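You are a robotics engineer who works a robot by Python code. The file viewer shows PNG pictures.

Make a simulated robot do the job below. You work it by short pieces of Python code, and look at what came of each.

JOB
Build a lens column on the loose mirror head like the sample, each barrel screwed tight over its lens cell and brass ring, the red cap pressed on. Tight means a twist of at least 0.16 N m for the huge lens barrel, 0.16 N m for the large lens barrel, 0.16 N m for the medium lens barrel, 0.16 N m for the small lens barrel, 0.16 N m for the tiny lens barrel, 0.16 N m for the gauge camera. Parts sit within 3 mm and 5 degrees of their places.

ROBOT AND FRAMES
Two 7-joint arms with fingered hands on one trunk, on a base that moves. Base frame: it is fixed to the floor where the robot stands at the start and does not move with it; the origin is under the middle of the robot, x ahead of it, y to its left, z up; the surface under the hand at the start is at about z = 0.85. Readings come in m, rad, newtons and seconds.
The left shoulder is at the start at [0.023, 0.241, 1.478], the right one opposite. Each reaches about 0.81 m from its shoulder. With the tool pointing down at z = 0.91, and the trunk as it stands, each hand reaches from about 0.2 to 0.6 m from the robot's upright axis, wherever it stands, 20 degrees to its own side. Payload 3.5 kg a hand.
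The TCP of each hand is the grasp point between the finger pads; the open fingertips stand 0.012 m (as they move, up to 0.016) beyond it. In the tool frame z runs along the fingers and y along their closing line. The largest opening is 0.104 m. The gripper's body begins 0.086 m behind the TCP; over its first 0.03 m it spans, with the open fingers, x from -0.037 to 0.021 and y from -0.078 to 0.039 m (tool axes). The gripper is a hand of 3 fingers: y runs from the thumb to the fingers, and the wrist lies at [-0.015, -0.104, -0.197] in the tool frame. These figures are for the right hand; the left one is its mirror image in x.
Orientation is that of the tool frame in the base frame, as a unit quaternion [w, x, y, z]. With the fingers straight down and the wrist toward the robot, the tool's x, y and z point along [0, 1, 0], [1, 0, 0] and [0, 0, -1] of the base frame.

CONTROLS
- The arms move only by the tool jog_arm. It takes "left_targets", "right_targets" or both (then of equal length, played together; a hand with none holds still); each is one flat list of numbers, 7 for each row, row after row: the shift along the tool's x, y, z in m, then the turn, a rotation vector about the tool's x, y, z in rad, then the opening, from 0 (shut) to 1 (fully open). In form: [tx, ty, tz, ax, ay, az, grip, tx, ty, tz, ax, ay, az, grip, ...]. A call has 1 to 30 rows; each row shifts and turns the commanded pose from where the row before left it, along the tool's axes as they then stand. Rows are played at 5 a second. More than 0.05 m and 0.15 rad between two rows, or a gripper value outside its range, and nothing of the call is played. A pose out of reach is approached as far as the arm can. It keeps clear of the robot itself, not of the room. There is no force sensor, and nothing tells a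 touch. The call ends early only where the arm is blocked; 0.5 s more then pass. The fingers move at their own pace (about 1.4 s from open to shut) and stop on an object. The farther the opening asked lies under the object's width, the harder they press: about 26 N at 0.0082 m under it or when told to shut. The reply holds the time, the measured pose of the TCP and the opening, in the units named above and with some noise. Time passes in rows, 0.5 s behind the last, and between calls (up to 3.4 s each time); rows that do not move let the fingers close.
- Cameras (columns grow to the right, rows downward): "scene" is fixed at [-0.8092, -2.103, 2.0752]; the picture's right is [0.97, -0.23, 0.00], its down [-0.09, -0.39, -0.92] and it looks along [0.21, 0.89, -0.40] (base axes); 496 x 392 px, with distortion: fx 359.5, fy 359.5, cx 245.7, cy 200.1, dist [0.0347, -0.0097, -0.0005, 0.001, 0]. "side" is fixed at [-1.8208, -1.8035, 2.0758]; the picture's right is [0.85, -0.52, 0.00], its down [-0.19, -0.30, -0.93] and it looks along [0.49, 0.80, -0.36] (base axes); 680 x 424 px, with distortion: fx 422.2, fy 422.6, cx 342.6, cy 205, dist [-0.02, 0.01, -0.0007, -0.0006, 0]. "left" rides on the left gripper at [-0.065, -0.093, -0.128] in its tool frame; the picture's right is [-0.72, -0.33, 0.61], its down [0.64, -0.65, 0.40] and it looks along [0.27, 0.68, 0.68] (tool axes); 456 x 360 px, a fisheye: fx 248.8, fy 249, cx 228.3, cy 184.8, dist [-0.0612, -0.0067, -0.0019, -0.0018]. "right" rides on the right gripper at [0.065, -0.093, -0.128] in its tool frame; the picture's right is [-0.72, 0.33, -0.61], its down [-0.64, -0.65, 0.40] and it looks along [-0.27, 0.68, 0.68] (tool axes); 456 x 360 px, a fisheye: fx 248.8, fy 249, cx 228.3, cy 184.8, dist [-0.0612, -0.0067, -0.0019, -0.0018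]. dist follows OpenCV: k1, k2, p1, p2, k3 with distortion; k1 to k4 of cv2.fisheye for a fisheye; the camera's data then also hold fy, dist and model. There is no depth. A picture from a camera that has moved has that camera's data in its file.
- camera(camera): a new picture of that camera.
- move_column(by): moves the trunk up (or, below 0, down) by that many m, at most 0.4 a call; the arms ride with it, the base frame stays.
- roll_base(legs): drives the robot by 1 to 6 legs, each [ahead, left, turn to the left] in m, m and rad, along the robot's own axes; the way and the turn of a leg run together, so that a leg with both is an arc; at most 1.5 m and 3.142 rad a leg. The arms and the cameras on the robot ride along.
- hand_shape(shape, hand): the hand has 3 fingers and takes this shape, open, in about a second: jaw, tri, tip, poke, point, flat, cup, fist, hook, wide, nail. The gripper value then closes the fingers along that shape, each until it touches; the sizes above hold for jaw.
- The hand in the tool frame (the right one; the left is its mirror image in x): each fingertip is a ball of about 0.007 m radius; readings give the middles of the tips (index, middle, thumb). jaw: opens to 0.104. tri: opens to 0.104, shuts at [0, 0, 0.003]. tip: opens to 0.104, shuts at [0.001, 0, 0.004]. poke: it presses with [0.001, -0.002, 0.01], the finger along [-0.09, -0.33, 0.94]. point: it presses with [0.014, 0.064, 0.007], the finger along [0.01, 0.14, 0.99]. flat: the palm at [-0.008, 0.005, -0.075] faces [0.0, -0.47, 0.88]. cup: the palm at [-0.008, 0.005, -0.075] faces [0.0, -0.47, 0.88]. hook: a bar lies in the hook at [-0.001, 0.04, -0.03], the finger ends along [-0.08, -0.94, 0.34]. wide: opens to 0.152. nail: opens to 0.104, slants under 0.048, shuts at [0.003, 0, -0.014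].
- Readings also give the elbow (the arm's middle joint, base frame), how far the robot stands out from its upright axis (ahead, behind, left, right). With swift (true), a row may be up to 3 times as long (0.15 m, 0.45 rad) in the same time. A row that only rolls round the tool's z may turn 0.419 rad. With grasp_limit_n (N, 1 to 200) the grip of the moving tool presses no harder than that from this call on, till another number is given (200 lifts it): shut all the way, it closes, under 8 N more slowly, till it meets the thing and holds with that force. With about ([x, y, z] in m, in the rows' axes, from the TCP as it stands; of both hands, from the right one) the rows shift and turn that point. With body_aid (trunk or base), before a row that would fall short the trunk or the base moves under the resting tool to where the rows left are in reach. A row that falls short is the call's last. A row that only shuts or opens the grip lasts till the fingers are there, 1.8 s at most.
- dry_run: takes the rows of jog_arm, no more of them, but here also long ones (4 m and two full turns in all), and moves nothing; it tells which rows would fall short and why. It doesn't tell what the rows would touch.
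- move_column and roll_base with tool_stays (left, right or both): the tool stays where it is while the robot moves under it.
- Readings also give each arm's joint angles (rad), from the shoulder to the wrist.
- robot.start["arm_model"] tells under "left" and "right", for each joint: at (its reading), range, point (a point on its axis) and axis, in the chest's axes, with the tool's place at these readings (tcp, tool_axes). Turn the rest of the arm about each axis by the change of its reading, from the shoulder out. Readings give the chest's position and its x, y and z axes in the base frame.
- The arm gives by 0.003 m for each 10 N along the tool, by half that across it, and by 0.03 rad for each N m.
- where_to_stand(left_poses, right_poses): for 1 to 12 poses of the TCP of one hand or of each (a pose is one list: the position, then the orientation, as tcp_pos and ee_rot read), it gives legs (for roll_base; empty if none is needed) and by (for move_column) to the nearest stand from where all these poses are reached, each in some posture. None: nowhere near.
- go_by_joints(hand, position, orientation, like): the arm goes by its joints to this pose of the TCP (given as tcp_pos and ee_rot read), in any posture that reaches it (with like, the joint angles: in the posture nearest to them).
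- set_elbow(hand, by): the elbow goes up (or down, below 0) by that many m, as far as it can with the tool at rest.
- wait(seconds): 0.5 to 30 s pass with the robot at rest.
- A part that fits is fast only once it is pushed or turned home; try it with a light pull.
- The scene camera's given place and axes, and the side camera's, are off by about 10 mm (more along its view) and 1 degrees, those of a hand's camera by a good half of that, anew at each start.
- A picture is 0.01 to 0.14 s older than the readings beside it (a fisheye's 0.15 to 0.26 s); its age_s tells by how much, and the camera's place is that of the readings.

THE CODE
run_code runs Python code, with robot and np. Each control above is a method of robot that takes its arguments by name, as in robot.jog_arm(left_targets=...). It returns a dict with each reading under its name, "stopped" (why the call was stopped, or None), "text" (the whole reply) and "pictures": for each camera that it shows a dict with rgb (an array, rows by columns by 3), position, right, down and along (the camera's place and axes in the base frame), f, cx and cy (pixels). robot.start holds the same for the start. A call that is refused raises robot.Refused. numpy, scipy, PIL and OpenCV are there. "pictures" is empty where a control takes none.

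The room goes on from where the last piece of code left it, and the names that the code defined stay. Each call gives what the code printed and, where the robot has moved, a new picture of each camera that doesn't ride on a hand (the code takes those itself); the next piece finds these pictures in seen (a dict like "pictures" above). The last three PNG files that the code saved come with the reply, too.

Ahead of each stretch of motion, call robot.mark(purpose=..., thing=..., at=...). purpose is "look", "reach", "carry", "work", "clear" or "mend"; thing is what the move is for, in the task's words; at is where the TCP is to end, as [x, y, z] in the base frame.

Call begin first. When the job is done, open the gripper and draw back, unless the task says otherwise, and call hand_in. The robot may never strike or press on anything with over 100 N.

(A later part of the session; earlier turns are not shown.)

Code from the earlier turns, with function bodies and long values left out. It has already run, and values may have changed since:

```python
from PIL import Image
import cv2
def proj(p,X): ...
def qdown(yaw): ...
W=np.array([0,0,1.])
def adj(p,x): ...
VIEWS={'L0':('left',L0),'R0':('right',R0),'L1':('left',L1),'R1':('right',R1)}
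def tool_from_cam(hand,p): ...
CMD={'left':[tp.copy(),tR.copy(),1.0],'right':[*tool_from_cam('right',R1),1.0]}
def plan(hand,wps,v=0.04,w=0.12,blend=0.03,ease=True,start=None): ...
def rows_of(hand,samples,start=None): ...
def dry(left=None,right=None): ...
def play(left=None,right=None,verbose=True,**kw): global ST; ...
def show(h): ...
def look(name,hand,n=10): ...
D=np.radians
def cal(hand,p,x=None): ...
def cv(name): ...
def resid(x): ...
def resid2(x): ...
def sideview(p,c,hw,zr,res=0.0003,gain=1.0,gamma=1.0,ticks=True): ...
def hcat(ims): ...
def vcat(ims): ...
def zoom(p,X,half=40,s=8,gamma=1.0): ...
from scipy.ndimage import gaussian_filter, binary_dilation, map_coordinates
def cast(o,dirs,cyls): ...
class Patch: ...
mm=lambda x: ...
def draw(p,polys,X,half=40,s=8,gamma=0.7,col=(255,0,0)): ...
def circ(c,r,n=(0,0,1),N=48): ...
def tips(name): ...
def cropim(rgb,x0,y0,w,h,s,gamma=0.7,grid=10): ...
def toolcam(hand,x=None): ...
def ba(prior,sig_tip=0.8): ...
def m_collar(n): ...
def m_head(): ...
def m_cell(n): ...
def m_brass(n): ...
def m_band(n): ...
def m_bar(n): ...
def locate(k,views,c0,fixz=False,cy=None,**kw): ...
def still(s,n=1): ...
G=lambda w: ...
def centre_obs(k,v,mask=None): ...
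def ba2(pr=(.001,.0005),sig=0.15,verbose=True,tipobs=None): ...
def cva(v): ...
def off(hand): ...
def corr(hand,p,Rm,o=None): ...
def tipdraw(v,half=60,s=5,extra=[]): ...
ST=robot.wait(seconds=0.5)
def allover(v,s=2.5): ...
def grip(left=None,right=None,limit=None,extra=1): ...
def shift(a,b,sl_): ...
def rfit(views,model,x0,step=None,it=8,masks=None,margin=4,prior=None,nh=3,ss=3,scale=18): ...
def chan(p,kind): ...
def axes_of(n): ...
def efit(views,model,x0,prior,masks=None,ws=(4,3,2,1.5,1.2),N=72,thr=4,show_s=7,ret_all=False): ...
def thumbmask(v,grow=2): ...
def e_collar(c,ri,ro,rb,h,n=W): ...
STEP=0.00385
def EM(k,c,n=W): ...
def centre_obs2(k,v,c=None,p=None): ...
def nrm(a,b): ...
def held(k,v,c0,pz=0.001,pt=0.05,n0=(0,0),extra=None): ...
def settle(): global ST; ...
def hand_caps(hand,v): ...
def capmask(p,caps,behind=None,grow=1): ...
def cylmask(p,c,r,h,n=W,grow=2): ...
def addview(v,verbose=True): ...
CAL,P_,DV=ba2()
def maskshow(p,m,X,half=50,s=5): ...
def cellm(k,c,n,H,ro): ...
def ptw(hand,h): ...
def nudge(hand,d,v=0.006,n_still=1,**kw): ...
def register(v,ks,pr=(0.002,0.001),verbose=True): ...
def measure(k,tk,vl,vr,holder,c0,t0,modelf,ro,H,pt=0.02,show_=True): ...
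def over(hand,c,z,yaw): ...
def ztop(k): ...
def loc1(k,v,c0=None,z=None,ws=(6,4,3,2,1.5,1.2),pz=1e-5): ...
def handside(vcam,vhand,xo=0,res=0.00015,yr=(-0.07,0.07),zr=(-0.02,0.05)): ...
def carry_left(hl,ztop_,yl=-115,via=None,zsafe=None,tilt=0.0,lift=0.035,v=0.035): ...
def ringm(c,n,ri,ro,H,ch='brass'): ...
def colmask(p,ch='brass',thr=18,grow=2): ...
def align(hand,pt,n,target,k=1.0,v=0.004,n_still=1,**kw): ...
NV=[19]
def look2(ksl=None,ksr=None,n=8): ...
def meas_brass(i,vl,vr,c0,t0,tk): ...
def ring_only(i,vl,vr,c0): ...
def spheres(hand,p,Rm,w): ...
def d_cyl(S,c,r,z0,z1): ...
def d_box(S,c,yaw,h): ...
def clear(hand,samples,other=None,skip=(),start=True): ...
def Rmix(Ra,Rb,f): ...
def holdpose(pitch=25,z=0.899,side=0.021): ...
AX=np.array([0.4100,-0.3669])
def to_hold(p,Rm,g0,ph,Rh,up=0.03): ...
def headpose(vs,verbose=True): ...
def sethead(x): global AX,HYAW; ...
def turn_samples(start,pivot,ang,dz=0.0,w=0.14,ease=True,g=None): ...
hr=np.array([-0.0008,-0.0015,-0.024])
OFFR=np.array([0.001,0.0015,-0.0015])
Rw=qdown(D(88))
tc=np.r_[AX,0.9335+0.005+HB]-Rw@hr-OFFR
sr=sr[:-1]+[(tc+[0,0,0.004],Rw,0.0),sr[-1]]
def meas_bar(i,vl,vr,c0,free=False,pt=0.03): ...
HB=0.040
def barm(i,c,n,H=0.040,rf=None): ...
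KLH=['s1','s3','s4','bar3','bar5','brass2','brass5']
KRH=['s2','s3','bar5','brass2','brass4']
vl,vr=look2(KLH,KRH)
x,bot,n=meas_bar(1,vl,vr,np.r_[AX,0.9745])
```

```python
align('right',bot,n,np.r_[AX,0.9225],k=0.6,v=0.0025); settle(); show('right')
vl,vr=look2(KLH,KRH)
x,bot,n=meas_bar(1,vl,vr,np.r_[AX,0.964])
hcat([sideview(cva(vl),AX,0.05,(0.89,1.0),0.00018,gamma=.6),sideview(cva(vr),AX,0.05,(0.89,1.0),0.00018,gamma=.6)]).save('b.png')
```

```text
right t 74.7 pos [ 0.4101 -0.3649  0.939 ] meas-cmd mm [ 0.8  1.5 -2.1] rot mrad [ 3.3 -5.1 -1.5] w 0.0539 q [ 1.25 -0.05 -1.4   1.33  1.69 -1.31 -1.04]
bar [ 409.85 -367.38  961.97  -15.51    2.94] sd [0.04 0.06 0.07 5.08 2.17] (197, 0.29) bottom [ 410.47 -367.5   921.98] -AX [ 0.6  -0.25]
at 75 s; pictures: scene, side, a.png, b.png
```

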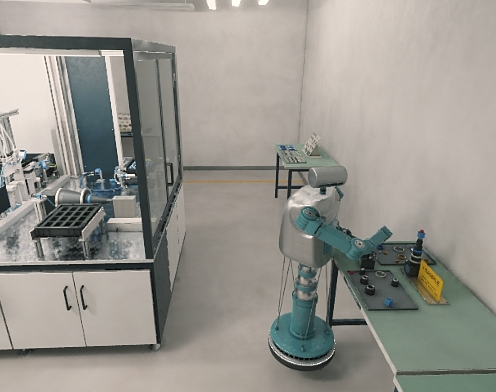

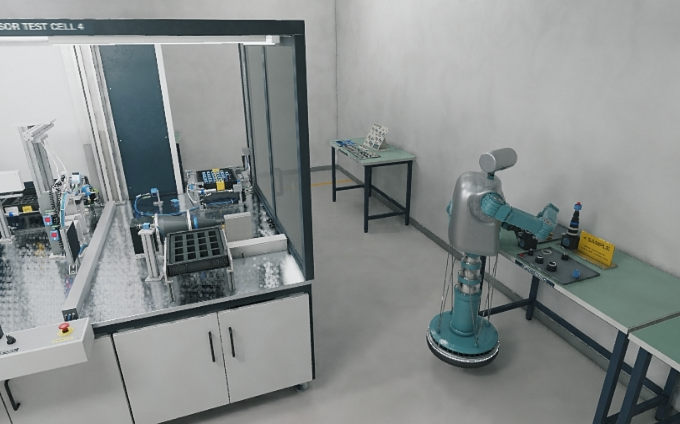

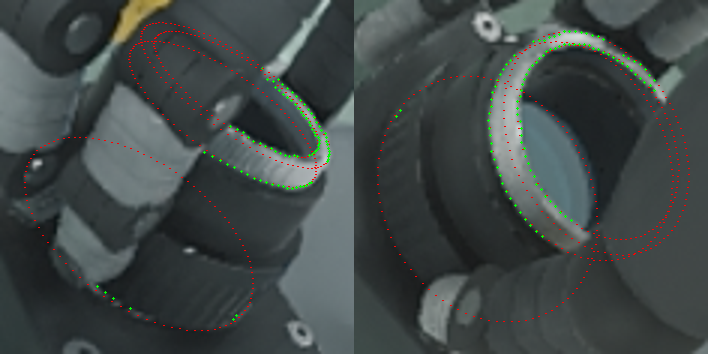

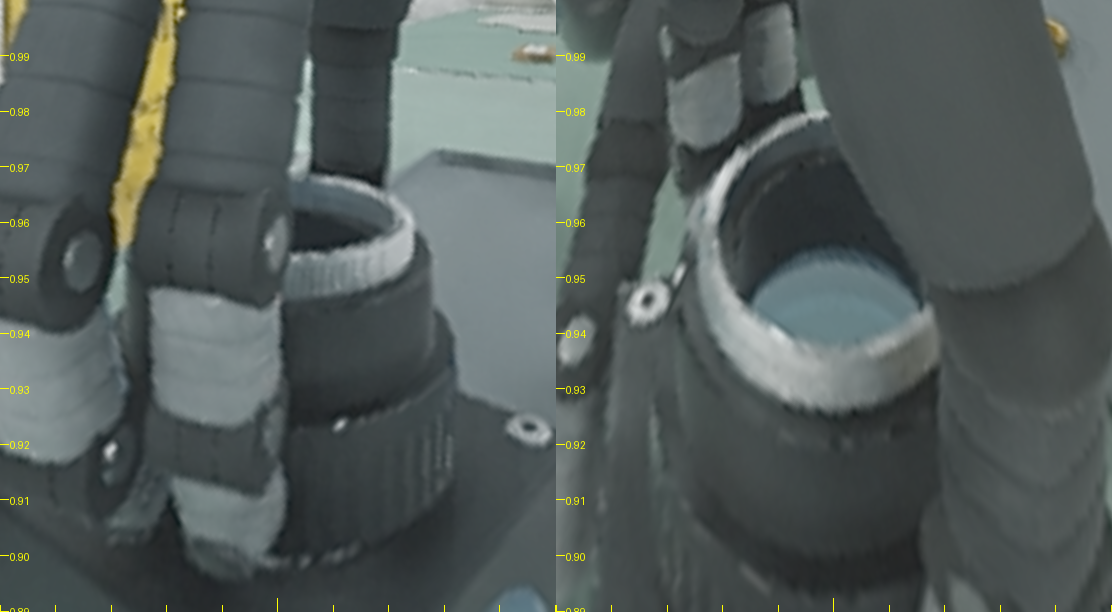

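```python
nudge('right',[-0.0002,0.0001,-0.0025],v=0.0013); settle(); show('right')
vl,vr=look2(KLH,KRH)
def meas_top(i,vl,vr,c0,pt=0.02,name='a.png'):
    ps=[cva(vl),cva(vr)]; mk=[thumbmask(vl)|capmask(ps[0],hand_caps('right',vr),c0,grow=4),thumbmask(vr)]
    x,sd,q,im=efit(ps,lambda x:EM('bar%d'%i,x[:3],nrm(x[3],x[4])),[*c0,0,0],[.005,.005,.005,pt,pt],masks=mk,ws=(4,3,2,1.5,1.2),thr=3,N=96)
    print('bar top',mm(x),q,'-AX',mm(x[:2]-AX)); im.save(name); return x
x=meas_top(1,vl,vr,np.r_[AX,0.961]); print(ST['right_fingertips'])
```

```text
right t 76.0 pos [ 0.409  -0.3649  0.9387] meas-cmd mm [-0.   1.4  0.1] rot mrad [ 2.4 -4.  -1.1] w 0.0538 q [ 1.29 -0.04 -1.46  1.33  1.74 -1.26 -1.05]
bar top [ 4.0974e+02 -3.6732e+02  9.6160e+02 -2.6200e+00  2.0000e-02] (188, 0.29) -AX [-0.13 -0.07]
[[0.0055, 0.0332, 0.0039], [-0.011, 0.0336, 0.0031], [0.0008, -0.0379, 0.0026]]
at 76 s; pictures: scene, side, a.png
```

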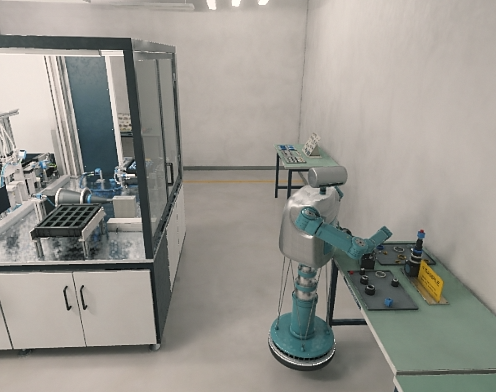

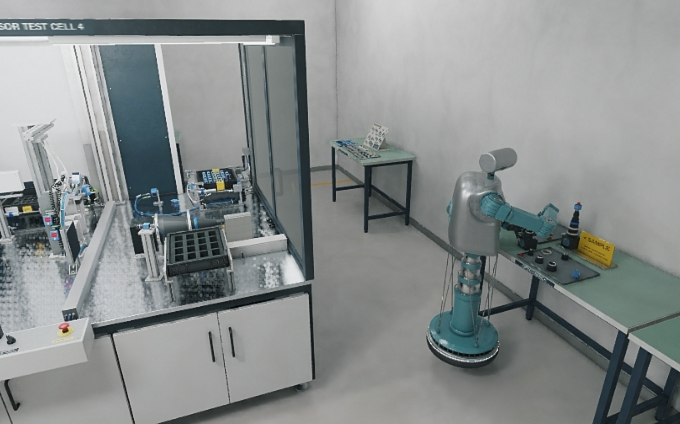

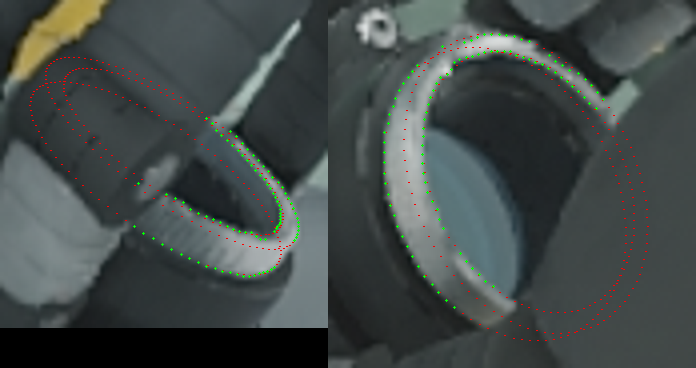

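```python
def tool_reg(v):
    hand,p=VIEWS[v]; return tool_from_cam(hand,adj(p,DV[v]) if v in DV else p)
tpR,RtR=tool_reg(vr); hr=RtR.T@(np.r_[AX,tpR[2]]-tpR); print(mm(hr))
def pivot(h): return CMD['right'][0]+CMD['right'][1]@h
def yaw_of(Rm): return np.degrees(np.arctan2(Rm[1,1],Rm[0,1]))
s=turn_samples(CMD['right'],pivot(hr),D(-115),dz=-0.0004); dry(right=s)
robot.mark(purpose='work',thing='huge lens barrel',at=[float(AX[0]),float(AX[1]),0.937])
vr0=vr
play(right=still(s,1),verbose=False); settle(); show('right'); show('left'); print(ST['right_fingertips'],ST['left_fingertips'])
vl,vr=look2(KLH)
allover(vl).save('b.png'); allover(vr).save('c.png')
hcat([cropim(VIEWS[v][1]['rgb'],165,175,110,110,5,gamma=.5,grid=0) for v in(vr0,vr)]).save('a.png')
```

```text
[-1.04 -2.19 -0.05]
dry every row is in reach
right t 80.1 pos [ 0.4131 -0.3668  0.9373] meas-cmd mm [ 0.7  1.8 -1. ] rot mrad [ 2.5 -3.3  2.5] w 0.0543 q [ 1.07 -0.07 -1.52  1.88  0.35 -1.74  1.42]
left t 80.1 pos [ 0.4187 -0.3438  0.8983] meas-cmd mm [ 1.   3.6 -0.7] rot mrad [ 1.3 -6.7 -0.9] w 0.0838 q [-0.64  0.26 -0.02  2.28  0.81 -0.38  0.61]
[[0.0055, 0.0332, 0.0039], [-0.011, 0.0336, 0.0031], [0.0004, -0.037, 0.003]] [[-0.0061, 0.0427, 0.004], [0.0111, 0.0429, 0.0052], [0.0003, -0.0482, 0.0051]]
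at 80 s; pictures: scene, side, b.png, c.png, a.png
```

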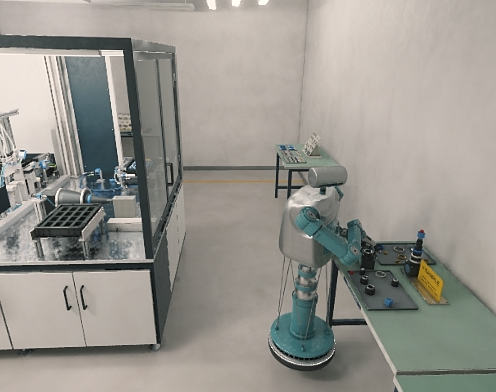

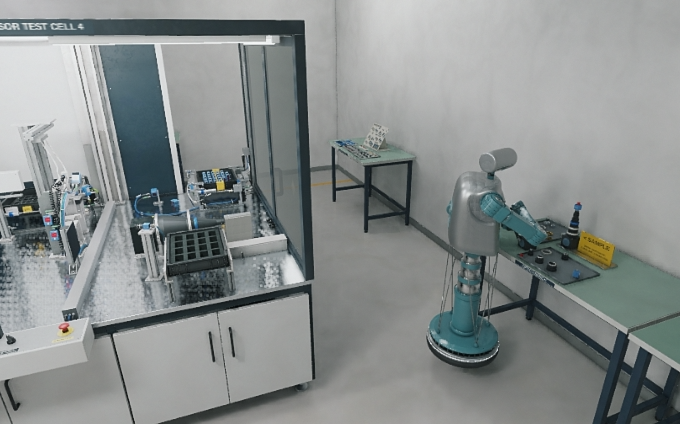

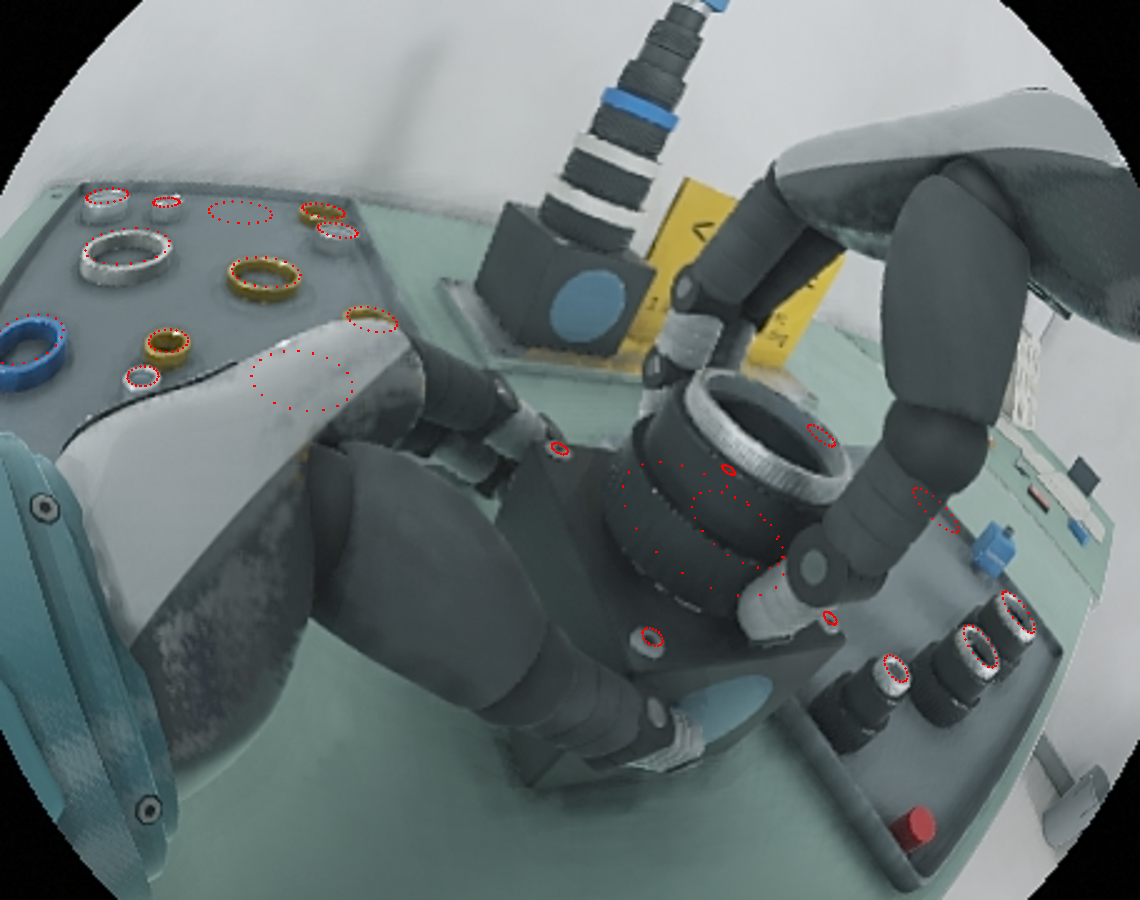

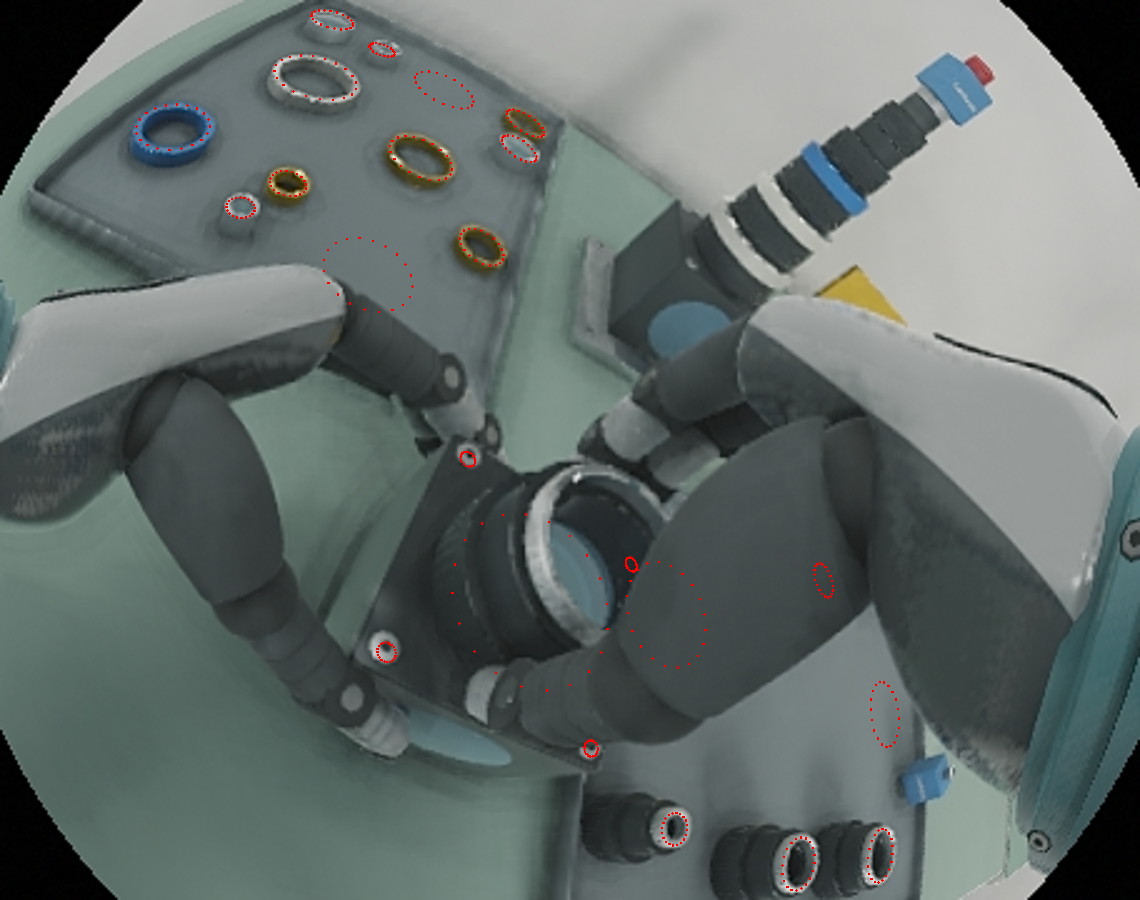

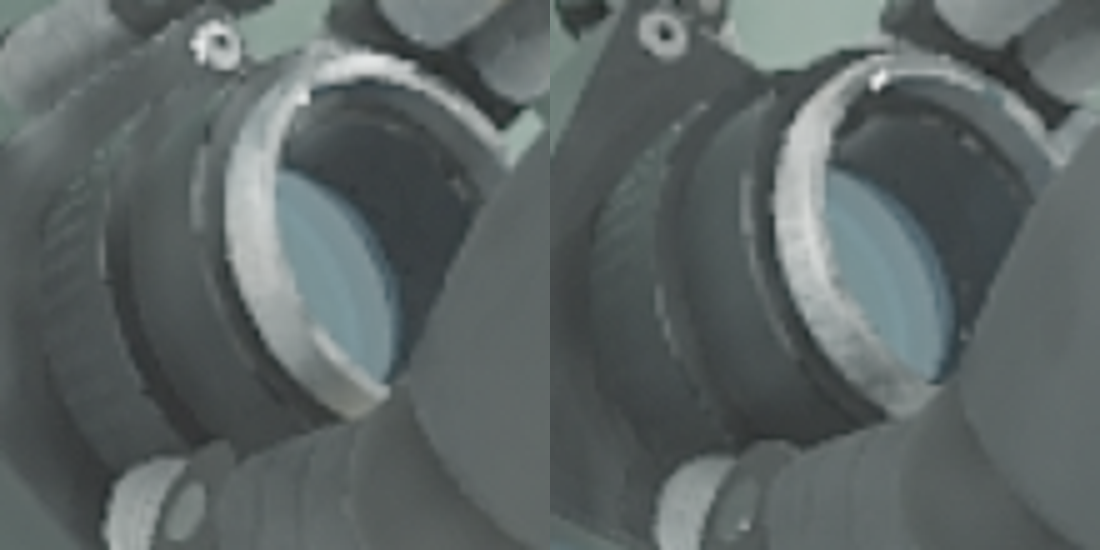

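```python
register(vr,['s1','s4','bar3','bar5','brass2','brass4','brass5','cell5'])
x=meas_top(1,vl,vr,np.r_[AX,0.961])
def unwrap(v,top,r,dz0,dz1,az,p=None):
    p=p or cva(v); z=top[2]-np.linspace(dz0,dz1,24)
    X=np.stack([top[0]+r*np.cos(az)[None,:]+0*z[:,None],top[1]+r*np.sin(az)[None,:]+0*z[:,None],z[:,None]+0*az[None,:]],-1)
    uv=proj(p,X).astype(np.float32); return cv2.remap(chan(p,'lum'),uv[...,0],uv[...,1],cv2.INTER_CUBIC)
def knurl(v,i,top):
    yw=D(yaw_of(tool_reg(v)[1])); az=yw+D(np.arange(70,185,0.1)); u=unwrap(v,top,0.0311-STEP*(i-1),0.022,0.038,az)
    h=u-gaussian_filter(u,(0,30)); return h
def spec(h):
    s=h.mean(0)*np.hanning(h.shape[1]); a=D(np.arange(h.shape[1])*0.1); ns=np.arange(20,140); F=np.array([(s*np.exp(-1j*n*a)).sum() for n in ns]); return ns,F
hs=[knurl(vr0,1,np.r_[AX,0.9616]),knurl(vr,1,x[:3])]
for h in hs:
    ns,F=spec(h); k=np.argsort(-np.abs(F))[:4]; print(ns[k],np.abs(F[k]).round(0),np.angle(F[k]).round(2))
Image.fromarray(np.clip(128+25*np.vstack(hs),0,255).astype(np.uint8)).resize((1150,400)).save('b.png')
```

```text
R28 pre px [[-0.58, 2.34], [0.77, 2.46], [-0.57, 0.35], [-0.26, 0.7], [-0.27, 0.73], [-0.17, 0.96], [-0.35, 0.79], [-0.47, 1.01]] adj [ 2.07 -1.28  2.58 -1.58 -1.24 -0.96] post 0.71
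bar top [ 409.21 -367.04  961.86   23.5    24.85] (221, 0.37) -AX [-0.65  0.21]
[46 47 45 48] [418. 407. 353. 329.] [ 0.93 -0.12  1.98 -1.14]
[42 41 47 48] [227. 224. 217. 201.] [ 2.86 -2.3  -0.25 -1.27]
at 80 s; pictures: a.png, b.png
```

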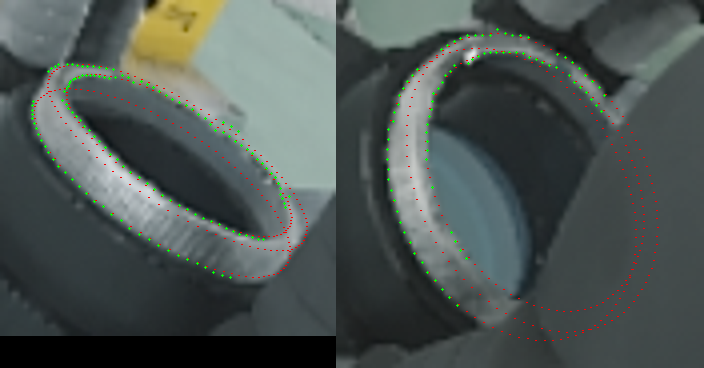

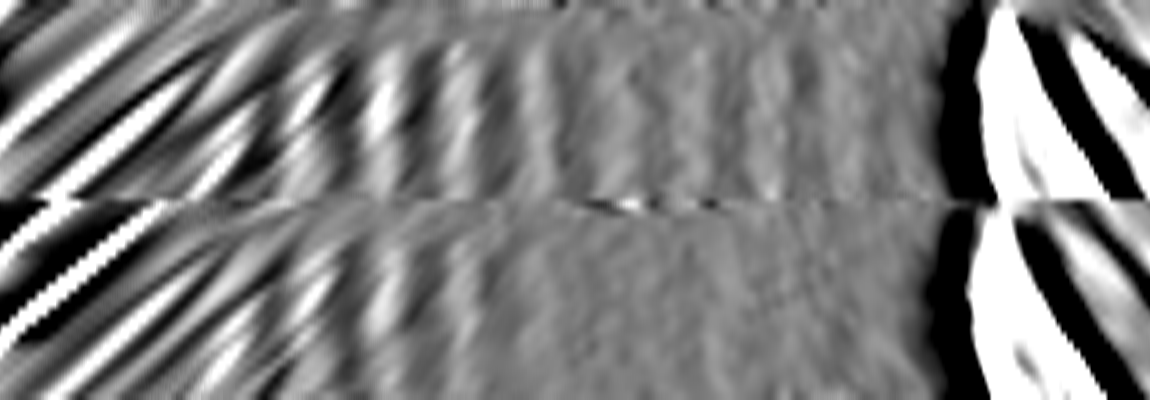

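```python
print(NV)
hcat([sideview(cva(v),AX,0.045,(0.885,0.975),0.00015,gamma=.55) for v in('L27','L28')]).save('a.png')
for v in('L26','L27','L28'):
    p=cva(v); m=thumbmask(v)|capmask(p,hand_caps('right','R'+v[1:]),np.r_[AX,0.961],grow=4)
    x,sd,q,im=efit([p],lambda x:[c for c in EM('bar1',x[:3])][1:]+[(x[:3],W,0.0207,1,'near','lum')],np.r_[AX,0.9615],[.0003,.0003,.005],masks=[m],ws=(3,2,1.5,1.2),N=120); print(v,mm(x),q,mm(DV[v]))
```

```text
[28]
L26 [ 409.22 -364.5   962.9 ] (75, 0.2) [-0.71 -2.11  1.02 -0.25 -1.53 -0.2 ]
L27 [ 409.66 -367.12  961.75] (77, 0.17) [ 0.74 -0.81  0.99  0.35 -1.57  0.22]
L28 [ 409.7  -367.23  961.37] (110, 0.42) [ 0.51 -1.58  1.89  0.06 -1.72  0.06]
at 80 s; pictures: a.png
```

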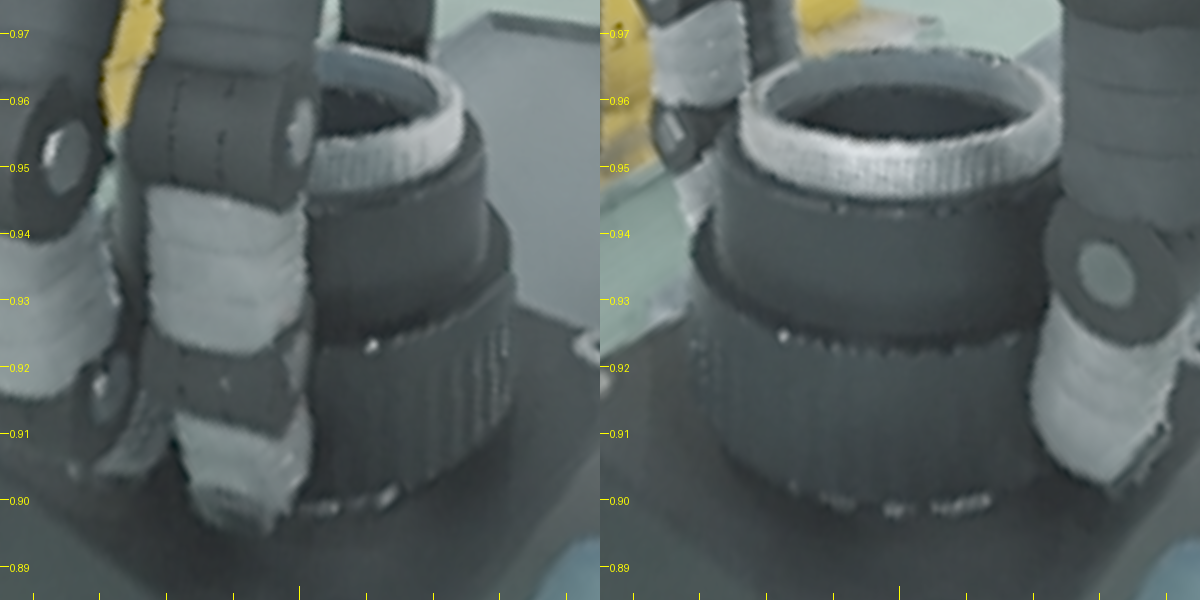

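```python
def play_about(hand,samples,h,**kw):
    global ST
    tr=lambda s:(s[0]+s[1]@h,s[1],s[2])
    for i in range(0,len(samples),30):
        ch_=samples[i:i+30]; rw=np.array(rows_of(hand,[tr(s) for s in ch_],start=tr(CMD[hand]))); rw[:,:6][np.abs(rw[:,:6])<1e-7]=0
        ST=robot.jog_arm(**{hand+'_targets':[float(v) for v in rw.ravel()]},about=[float(v) for v in h],**kw); CMD[hand]=list(ch_[-1])
        if ST['stopped']: print('STOPPED',ST['stopped']); break
def rewind(h,yaw1,gopen,dz=0.0,w=0.3):
    h=np.r_[h[:2],0]; p,Rm,g=CMD['right']; pv=p+Rm@h+[0,0,dz]; R0_=qdown(D(yaw_of(Rm))); s0=(pv-R0_@h,R0_,gopen)
    s=[(p,Rm,gopen),s0]+turn_samples(s0,pv,D(yaw1-yaw_of(Rm)),w=w)
    return s
def stroke(start,h,ang,press=0.001,dz=-0.0005,w=0.14):
    p,Rm,g=start; pv=p+Rm@np.r_[h[:2],0]; s=turn_samples(start,pv,D(ang),dz=dz,w=w,g=0.0)
    return [(a-[0,0,press*min(1,(i+1)/2)],b,c) for i,(a,b,c) in enumerate(s)]
tpR,RtR=tool_reg(vr); print('hr now',mm(RtR.T@(np.r_[AX,tpR[2]]-tpR)))
h=np.array([-0.0010,-0.0020,0.0])
s1=rewind(h,105,G(0.074),dz=0.004); s1=s1+[(s1[-1][0],s1[-1][1],0.0)]
clear('right',s1,[CMD['left']],skip=['column']); dry(right=s1)
play_about('right',still(s1,1),h); show('right'); print(ST['right_fingertips'])
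vl,vr0=look2(KLH,KRH); x=meas_top(1,vl,vr0,np.r_[AX,0.961])
```

```text
hr now [-0.63 -2.05 -0.04]
right rows 12 wrist 0.378..0.514 cube 6@0 other 10@7 chest 43@2 bar5 60@7
dry every row is in reach
right t 85.0 pos [ 0.4077 -0.3655  0.9407] meas-cmd mm [-1.1  1.4 -1.4] rot mrad [7.7 2.  4.4] w 0.0551 q [ 1.32 -0.14 -1.48  1.17  1.84 -1.42 -1.38]
[[0.0055, 0.0332, 0.0039], [-0.0108, 0.0346, 0.0044], [0.0004, -0.037, 0.003]]
numpy/_core/fromnumeric.py:3860: RuntimeWarning: Mean of empty slice.
  return _methods._mean(a, axis=axis, dtype=dtype,
numpy/_core/_methods.py:144: RuntimeWarning: invalid value encountered in scalar divide
  ret = ret.dtype.type(ret / rcount)
bar top [ 409.5  -369.25  963.7   -23.96   18.91] (104, 0.2) -AX [-0.37 -2.  ]
at 85 s; pictures: scene, side, a.png
```

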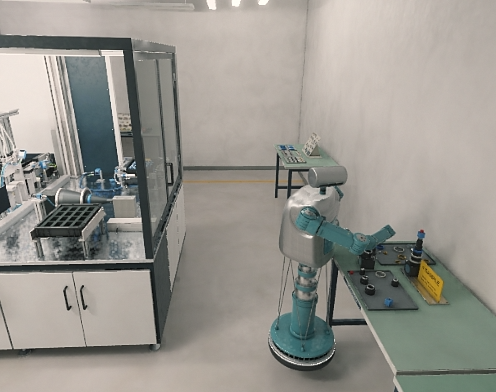

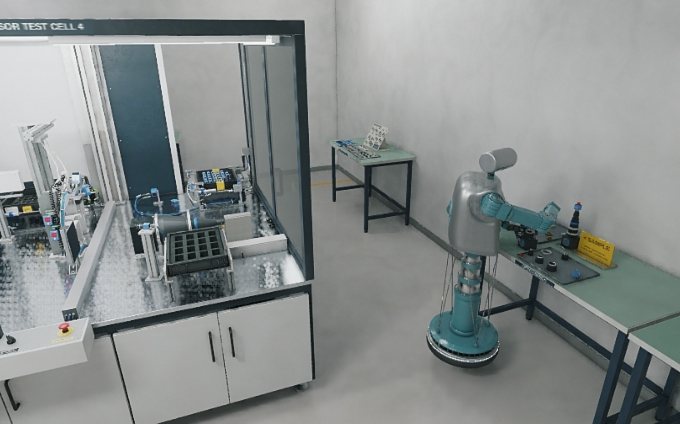

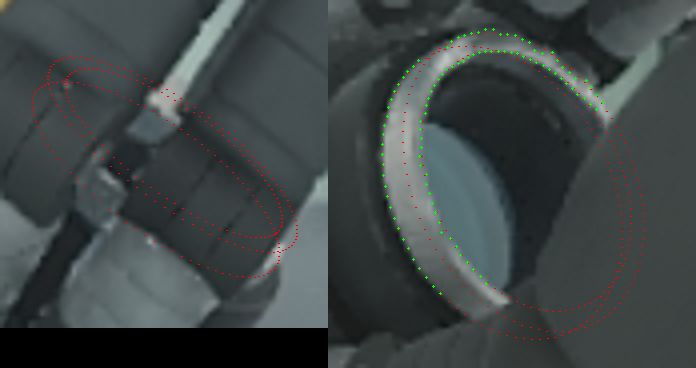

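```python
import warnings; warnings.filterwarnings('ignore')
def knurl_tool(v,i,rng=(100,165)):
    hand,p=VIEWS[v]; q=toolcam('right'); q['rgb']=p['rgb']
    tp_,Rt=tool_from_cam(hand,p); pw=cv(v); z0=KTOP[0]
    x,sd,qq,im=efit([pw],lambda x:EM('bar%d'%i,x[:3]),np.r_[(tp_+Rt@h)[:2],z0],[.004,.004,.0002],masks=[thumbmask(v)],ws=(4,3,2,1.5,1.2),N=96)
    az=D(yaw_of(Rt))+D(np.arange(rng[0],rng[1],0.1)); u=unwrap(v,x,0.0311-STEP*(i-1),0.023,0.037,az,p=pw)
    return u-gaussian_filter(u,(0,30))
KTOP=[0.9612]
s2=stroke(CMD['right'],h,-130); dry(right=s2)
play_about('right',still(s2,1),h); settle(); show('right'); show('left'); print(ST['right_fingertips'],ST['left_fingertips'])
vl,vr=look2(KLH,['s1','s4','bar3','bar5','brass2','brass4','brass5','cell5'])
def topz(v,i,z0):
    p=cva(v); m=thumbmask(v)|capmask(p,hand_caps('right','R'+v[1:]),np.r_[AX,z0],grow=4)
    x,sd,q,im=efit([p],lambda x:[c for c in EM('bar%d'%i,x[:3])][1:]+[(x[:3],W,0.0245-STEP*i,1,'near','lum')],np.r_[AX,z0],[.0001,.0001,.005],masks=[m],ws=(3,2,1.5,1.2),N=120); print(v,mm(x),q); return x
topz('L28',1,0.961); topz(vl,1,0.961)
hs=[knurl_tool(vr0,1),knurl_tool(vr,1)]
Image.fromarray(np.clip(128+30*np.vstack(hs),0,255).astype(np.uint8)).resize((1000,300)).save('b.png')
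hcat([sideview(cva(v),AX,0.045,(0.885,0.975),0.00015,gamma=.55) for v in('L28',vl)]).save('a.png')
```

```text
dry every row is in reach
right t 89.5 pos [ 0.4121 -0.3676  0.9399] meas-cmd mm [-0.3  0.9 -0.8] rot mrad [ 1.3 -8.7  1.1] w 0.0549 q [ 1.14 -0.08 -1.57  1.88  0.42 -1.71  1.44]
left t 89.5 pos [ 0.4199 -0.3444  0.8983] meas-cmd mm [ 2.2  2.9 -0.7] rot mrad [ 1.  -6.1  0.4] w 0.0833 q [-0.64  0.26 -0.02  2.28  0.81 -0.38  0.61]
[[0.0055, 0.0332, 0.0039], [-0.0103, 0.0326, 0.0043], [0.0007, -0.038, 0.0026]] [[-0.0068, 0.0431, 0.0036], [0.0109, 0.0435, 0.0051], [0.0003, -0.0482, 0.0051]]
L28 [ 409.75 -367.27  961.34] (110, 0.43)
L30 [ 409.62 -367.25  961.06] (124, 0.44)
at 90 s; pictures: scene, side, b.png, a.png
```

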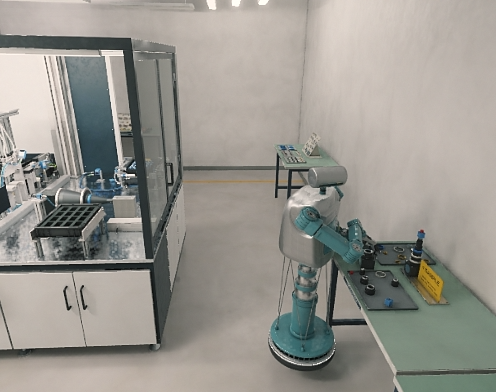

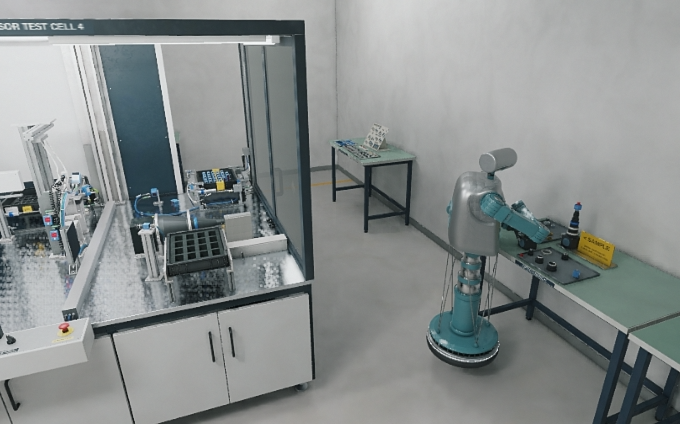

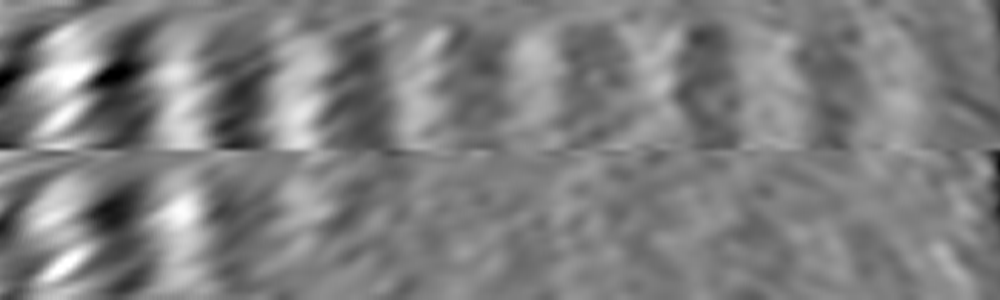

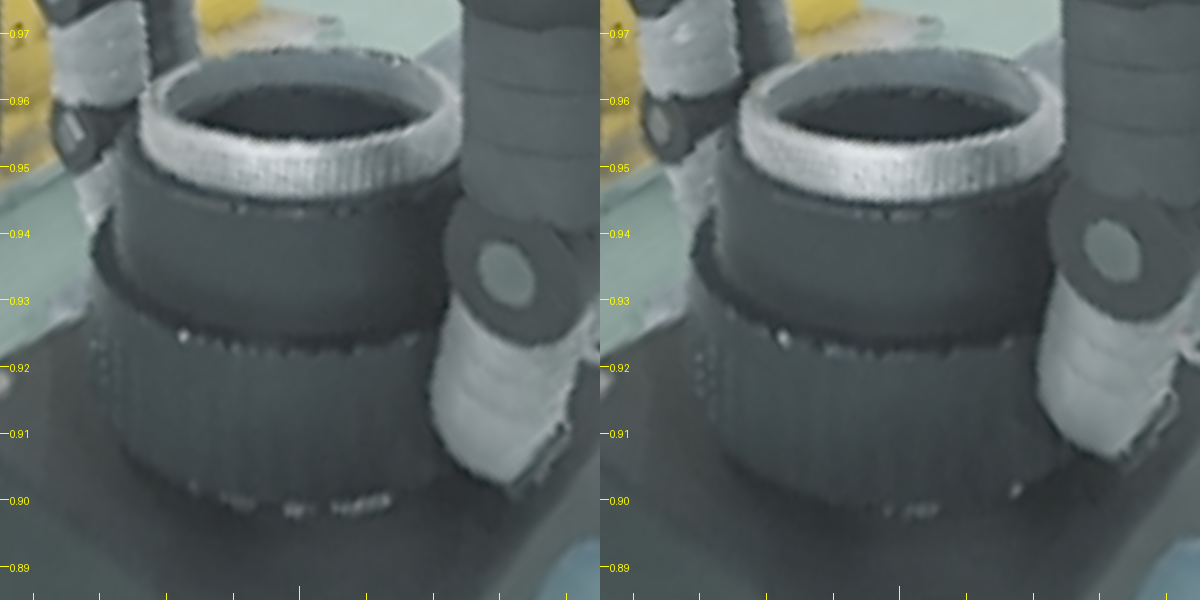

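```python
def cycle(i,gopen,y0=105,ang=-130,dz=0.001,press=0.001,limit=None,kl=None,kr=None,h_=None):
    global vl,vr
    hh=h if h_ is None else h_
    s1=rewind(hh,y0,gopen,dz=dz); s1=s1+[(s1[-1][0],s1[-1][1],0.0)]
    play_about('right',still(s1,1),hh,**({} if limit is None else {'grasp_limit_n':limit})); show('right')
    _,v0=look2()
    play_about('right',still(stroke(CMD['right'],hh,ang,press=press,dz=-0.0004),1),hh); settle(); show('right'); show('left'); print(ST['right_fingertips'],ST['left_fingertips'])
    vl,vr=look2(kl or KLH,kr)
    hs=[knurl_tool(v0,i),knurl_tool(vr,i)]
    Image.fromarray(np.clip(128+30*np.vstack(hs),0,255).astype(np.uint8)).resize((1000,300)).save('b.png')
    return v0
vp=vl; KTOP=[0.9608]
cycle(1,G(0.074)); topz(vl,1,0.961); headpose([(vl,['s1','s3','s4'])])
hcat([sideview(cva(v),AX,0.045,(0.885,0.975),0.00015,gamma=.55) for v in(vp,vl)]).save('a.png')
```

```text
right t 94.5 pos [ 0.4071 -0.3656  0.9409] meas-cmd mm [-1.6  1.3 -0.7] rot mrad [ 0.1 -2.7  1.2] w 0.055 q [ 1.35 -0.13 -1.52  1.18  1.87 -1.39 -1.38]
right t 99.0 pos [ 0.4131 -0.3668  0.9395] meas-cmd mm [ 0.6  1.7 -0.8] rot mrad [ 3.6 -5.6 -3.5] w 0.0535 q [ 1.19 -0.08 -1.6   1.88  0.47 -1.69  1.49]
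left t 99.0 pos [ 0.4201 -0.3446  0.8983] meas-cmd mm [ 2.3  2.8 -0.7] rot mrad [ 0.8 -5.9  0.2] w 0.0833 q [-0.64  0.26 -0.02  2.28  0.81 -0.38  0.61]
[[0.0055, 0.0332, 0.0039], [-0.0111, 0.0323, 0.0038], [-0.0006, -0.0374, 0.0033]] [[-0.0068, 0.0431, 0.0036], [0.0114, 0.0422, 0.0048], [0.0003, -0.0482, 0.0051]]
L32 [ 409.6  -367.25  960.68] (113, 0.46)
head [ 409.94 -367.76] -19.61 res px 0.8865
at 99 s; pictures: scene, side, b.png, a.png
```

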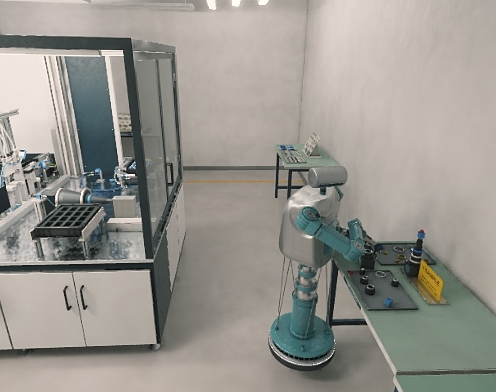

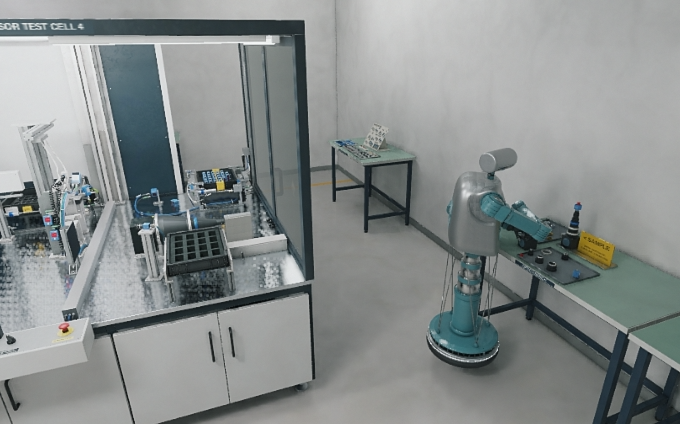

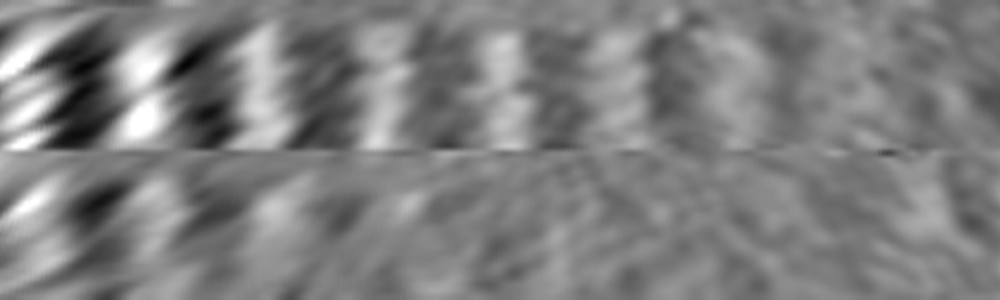

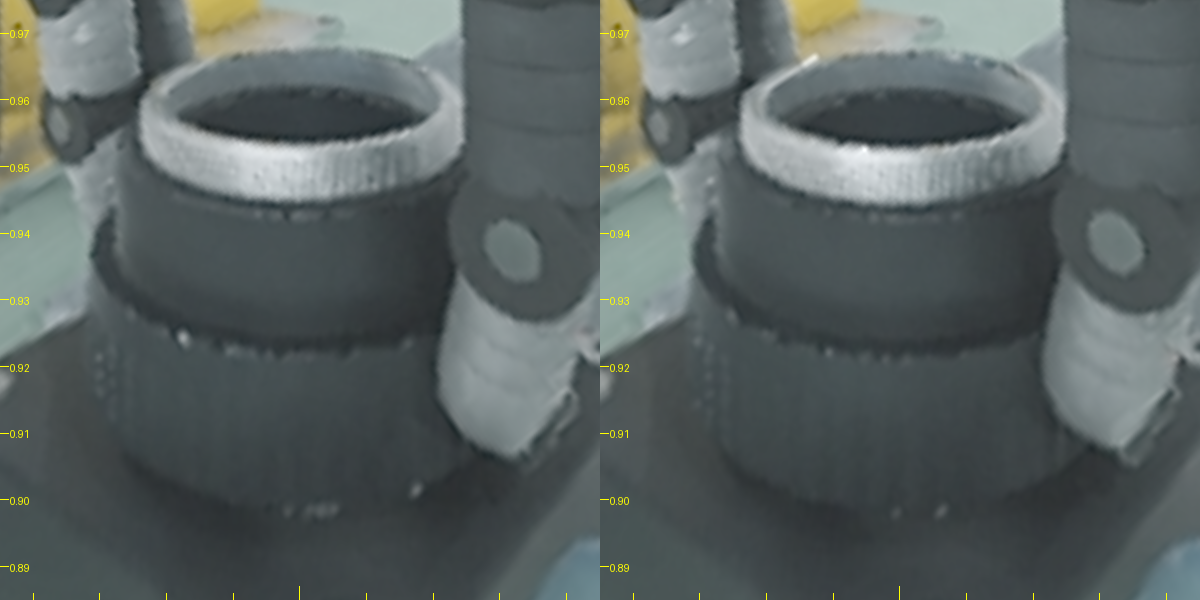

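```python
vp=vl; KTOP=[0.9605]
cycle(1,G(0.074)); topz(vl,1,0.9605); headpose([(vl,['s1','s3','s4'])])
hcat([sideview(cva(v),AX,0.045,(0.885,0.975),0.00015,gamma=.55) for v in(vp,vl)]).save('a.png')
```

```text
right t 104.0 pos [ 0.4084 -0.3649  0.9393] meas-cmd mm [-0.4  2.  -2. ] rot mrad [6.6 0.1 3.9] w 0.0544 q [ 1.37 -0.14 -1.54  1.17  1.92 -1.37 -1.39]
right t 108.8 pos [ 0.4122 -0.3681  0.94  ] meas-cmd mm [-0.3  0.4  0.2] rot mrad [ 0.6 -6.7  2.5] w 0.0533 q [ 1.19 -0.08 -1.6   1.88  0.46 -1.69  1.49]
left t 108.8 pos [ 0.42   -0.3446  0.8985] meas-cmd mm [ 2.3  2.8 -0.5] rot mrad [ 0.1 -7.3  0. ] w 0.0839 q [-0.64  0.26 -0.02  2.28  0.82 -0.37  0.61]
[[0.0055, 0.0315, 0.0041], [-0.0111, 0.0323, 0.0038], [0.0001, -0.0381, 0.0027]] [[-0.0068, 0.0434, 0.0042], [0.0114, 0.0422, 0.0048], [0.0003, -0.0482, 0.0051]]
L34 [ 409.56 -367.24  960.34] (127, 0.35)
head [ 409.9  -367.76] -19.81 res px 0.9089999999999999
at 109 s; pictures: scene, side, b.png, a.png
```

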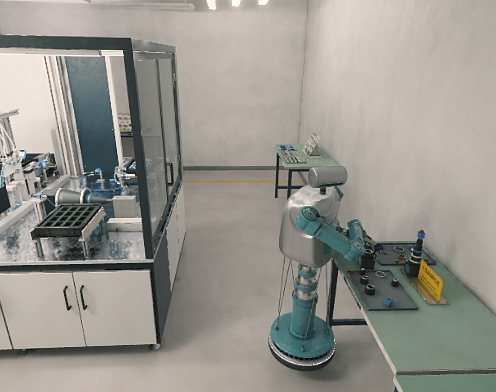

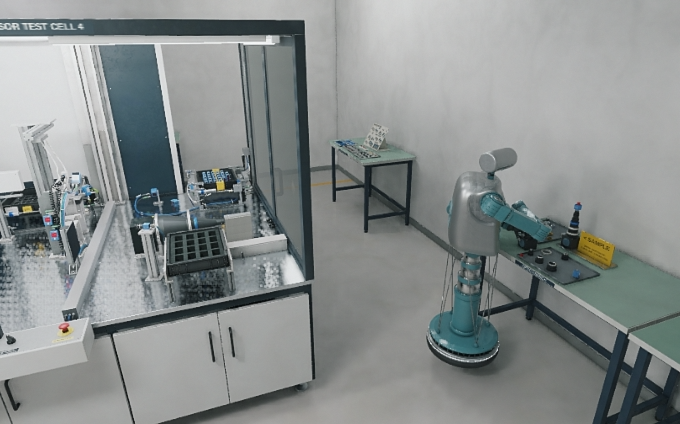

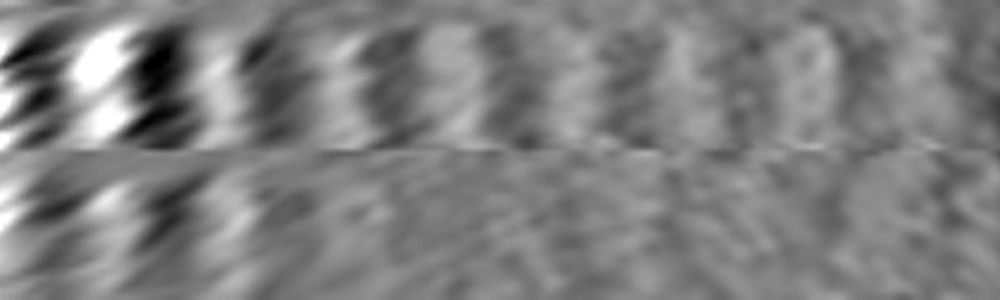

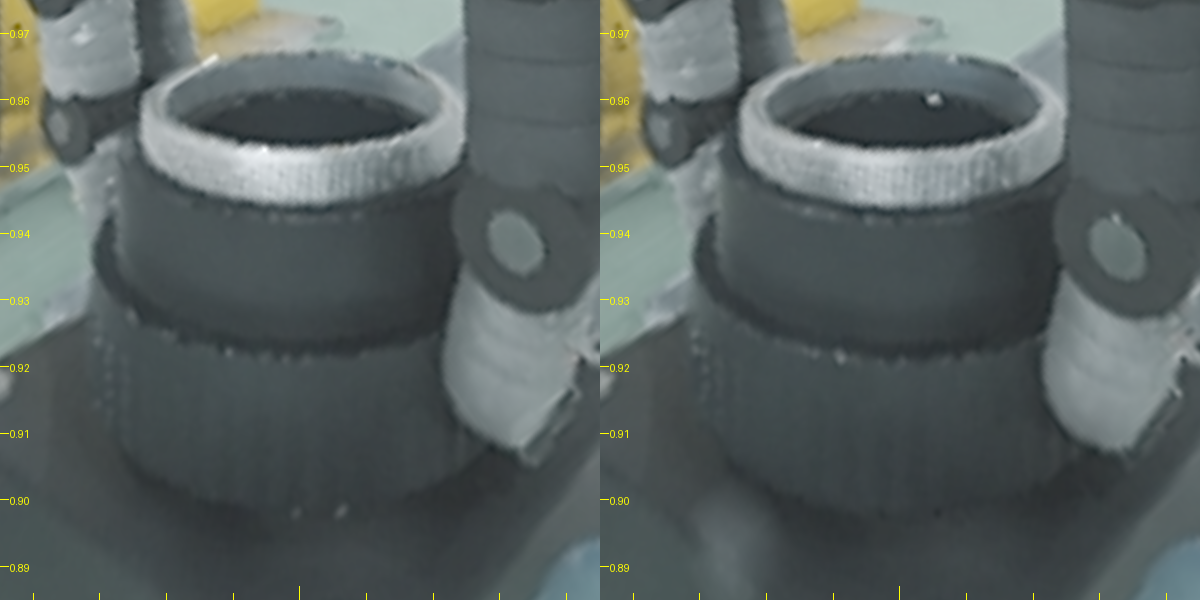

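```python
vp=vl; KTOP=[0.9602]
cycle(1,G(0.074)); topz(vl,1,0.9602); headpose([(vl,['s1','s3','s4'])])
hcat([sideview(cva(v),AX,0.045,(0.885,0.975),0.00015,gamma=.55) for v in(vp,vl)]).save('a.png')
```

```text
right t 114.0 pos [ 0.4066 -0.3648  0.9404] meas-cmd mm [-2.2  2.  -0.5] rot mrad [ 8.6 -1.2 -0.1] w 0.0545 q [ 1.37 -0.13 -1.54  1.18  1.91 -1.36 -1.39]
right t 118.5 pos [ 0.4123 -0.3668  0.94  ] meas-cmd mm [-0.2  1.6  0.5] rot mrad [ 1.8 -4.6  0.6] w 0.0539 q [ 1.19 -0.08 -1.6   1.88  0.46 -1.69  1.49]
left t 118.5 pos [ 0.42   -0.3446  0.8985] meas-cmd mm [ 2.2  2.8 -0.5] rot mrad [-0.5 -7.5 -0.4] w 0.0836 q [-0.64  0.26 -0.02  2.28  0.82 -0.37  0.61]
[[0.0064, 0.0327, 0.0044], [-0.0113, 0.031, 0.0041], [0.0, -0.0378, 0.0035]] [[-0.0068, 0.0434, 0.0042], [0.0114, 0.0422, 0.0048], [0.0003, -0.0482, 0.0051]]
L36 [ 409.4  -367.24  959.86] (128, 0.37)
head [ 409.85 -367.75] -19.79 res px 0.8055
at 118 s; pictures: scene, side, b.png, a.png
```

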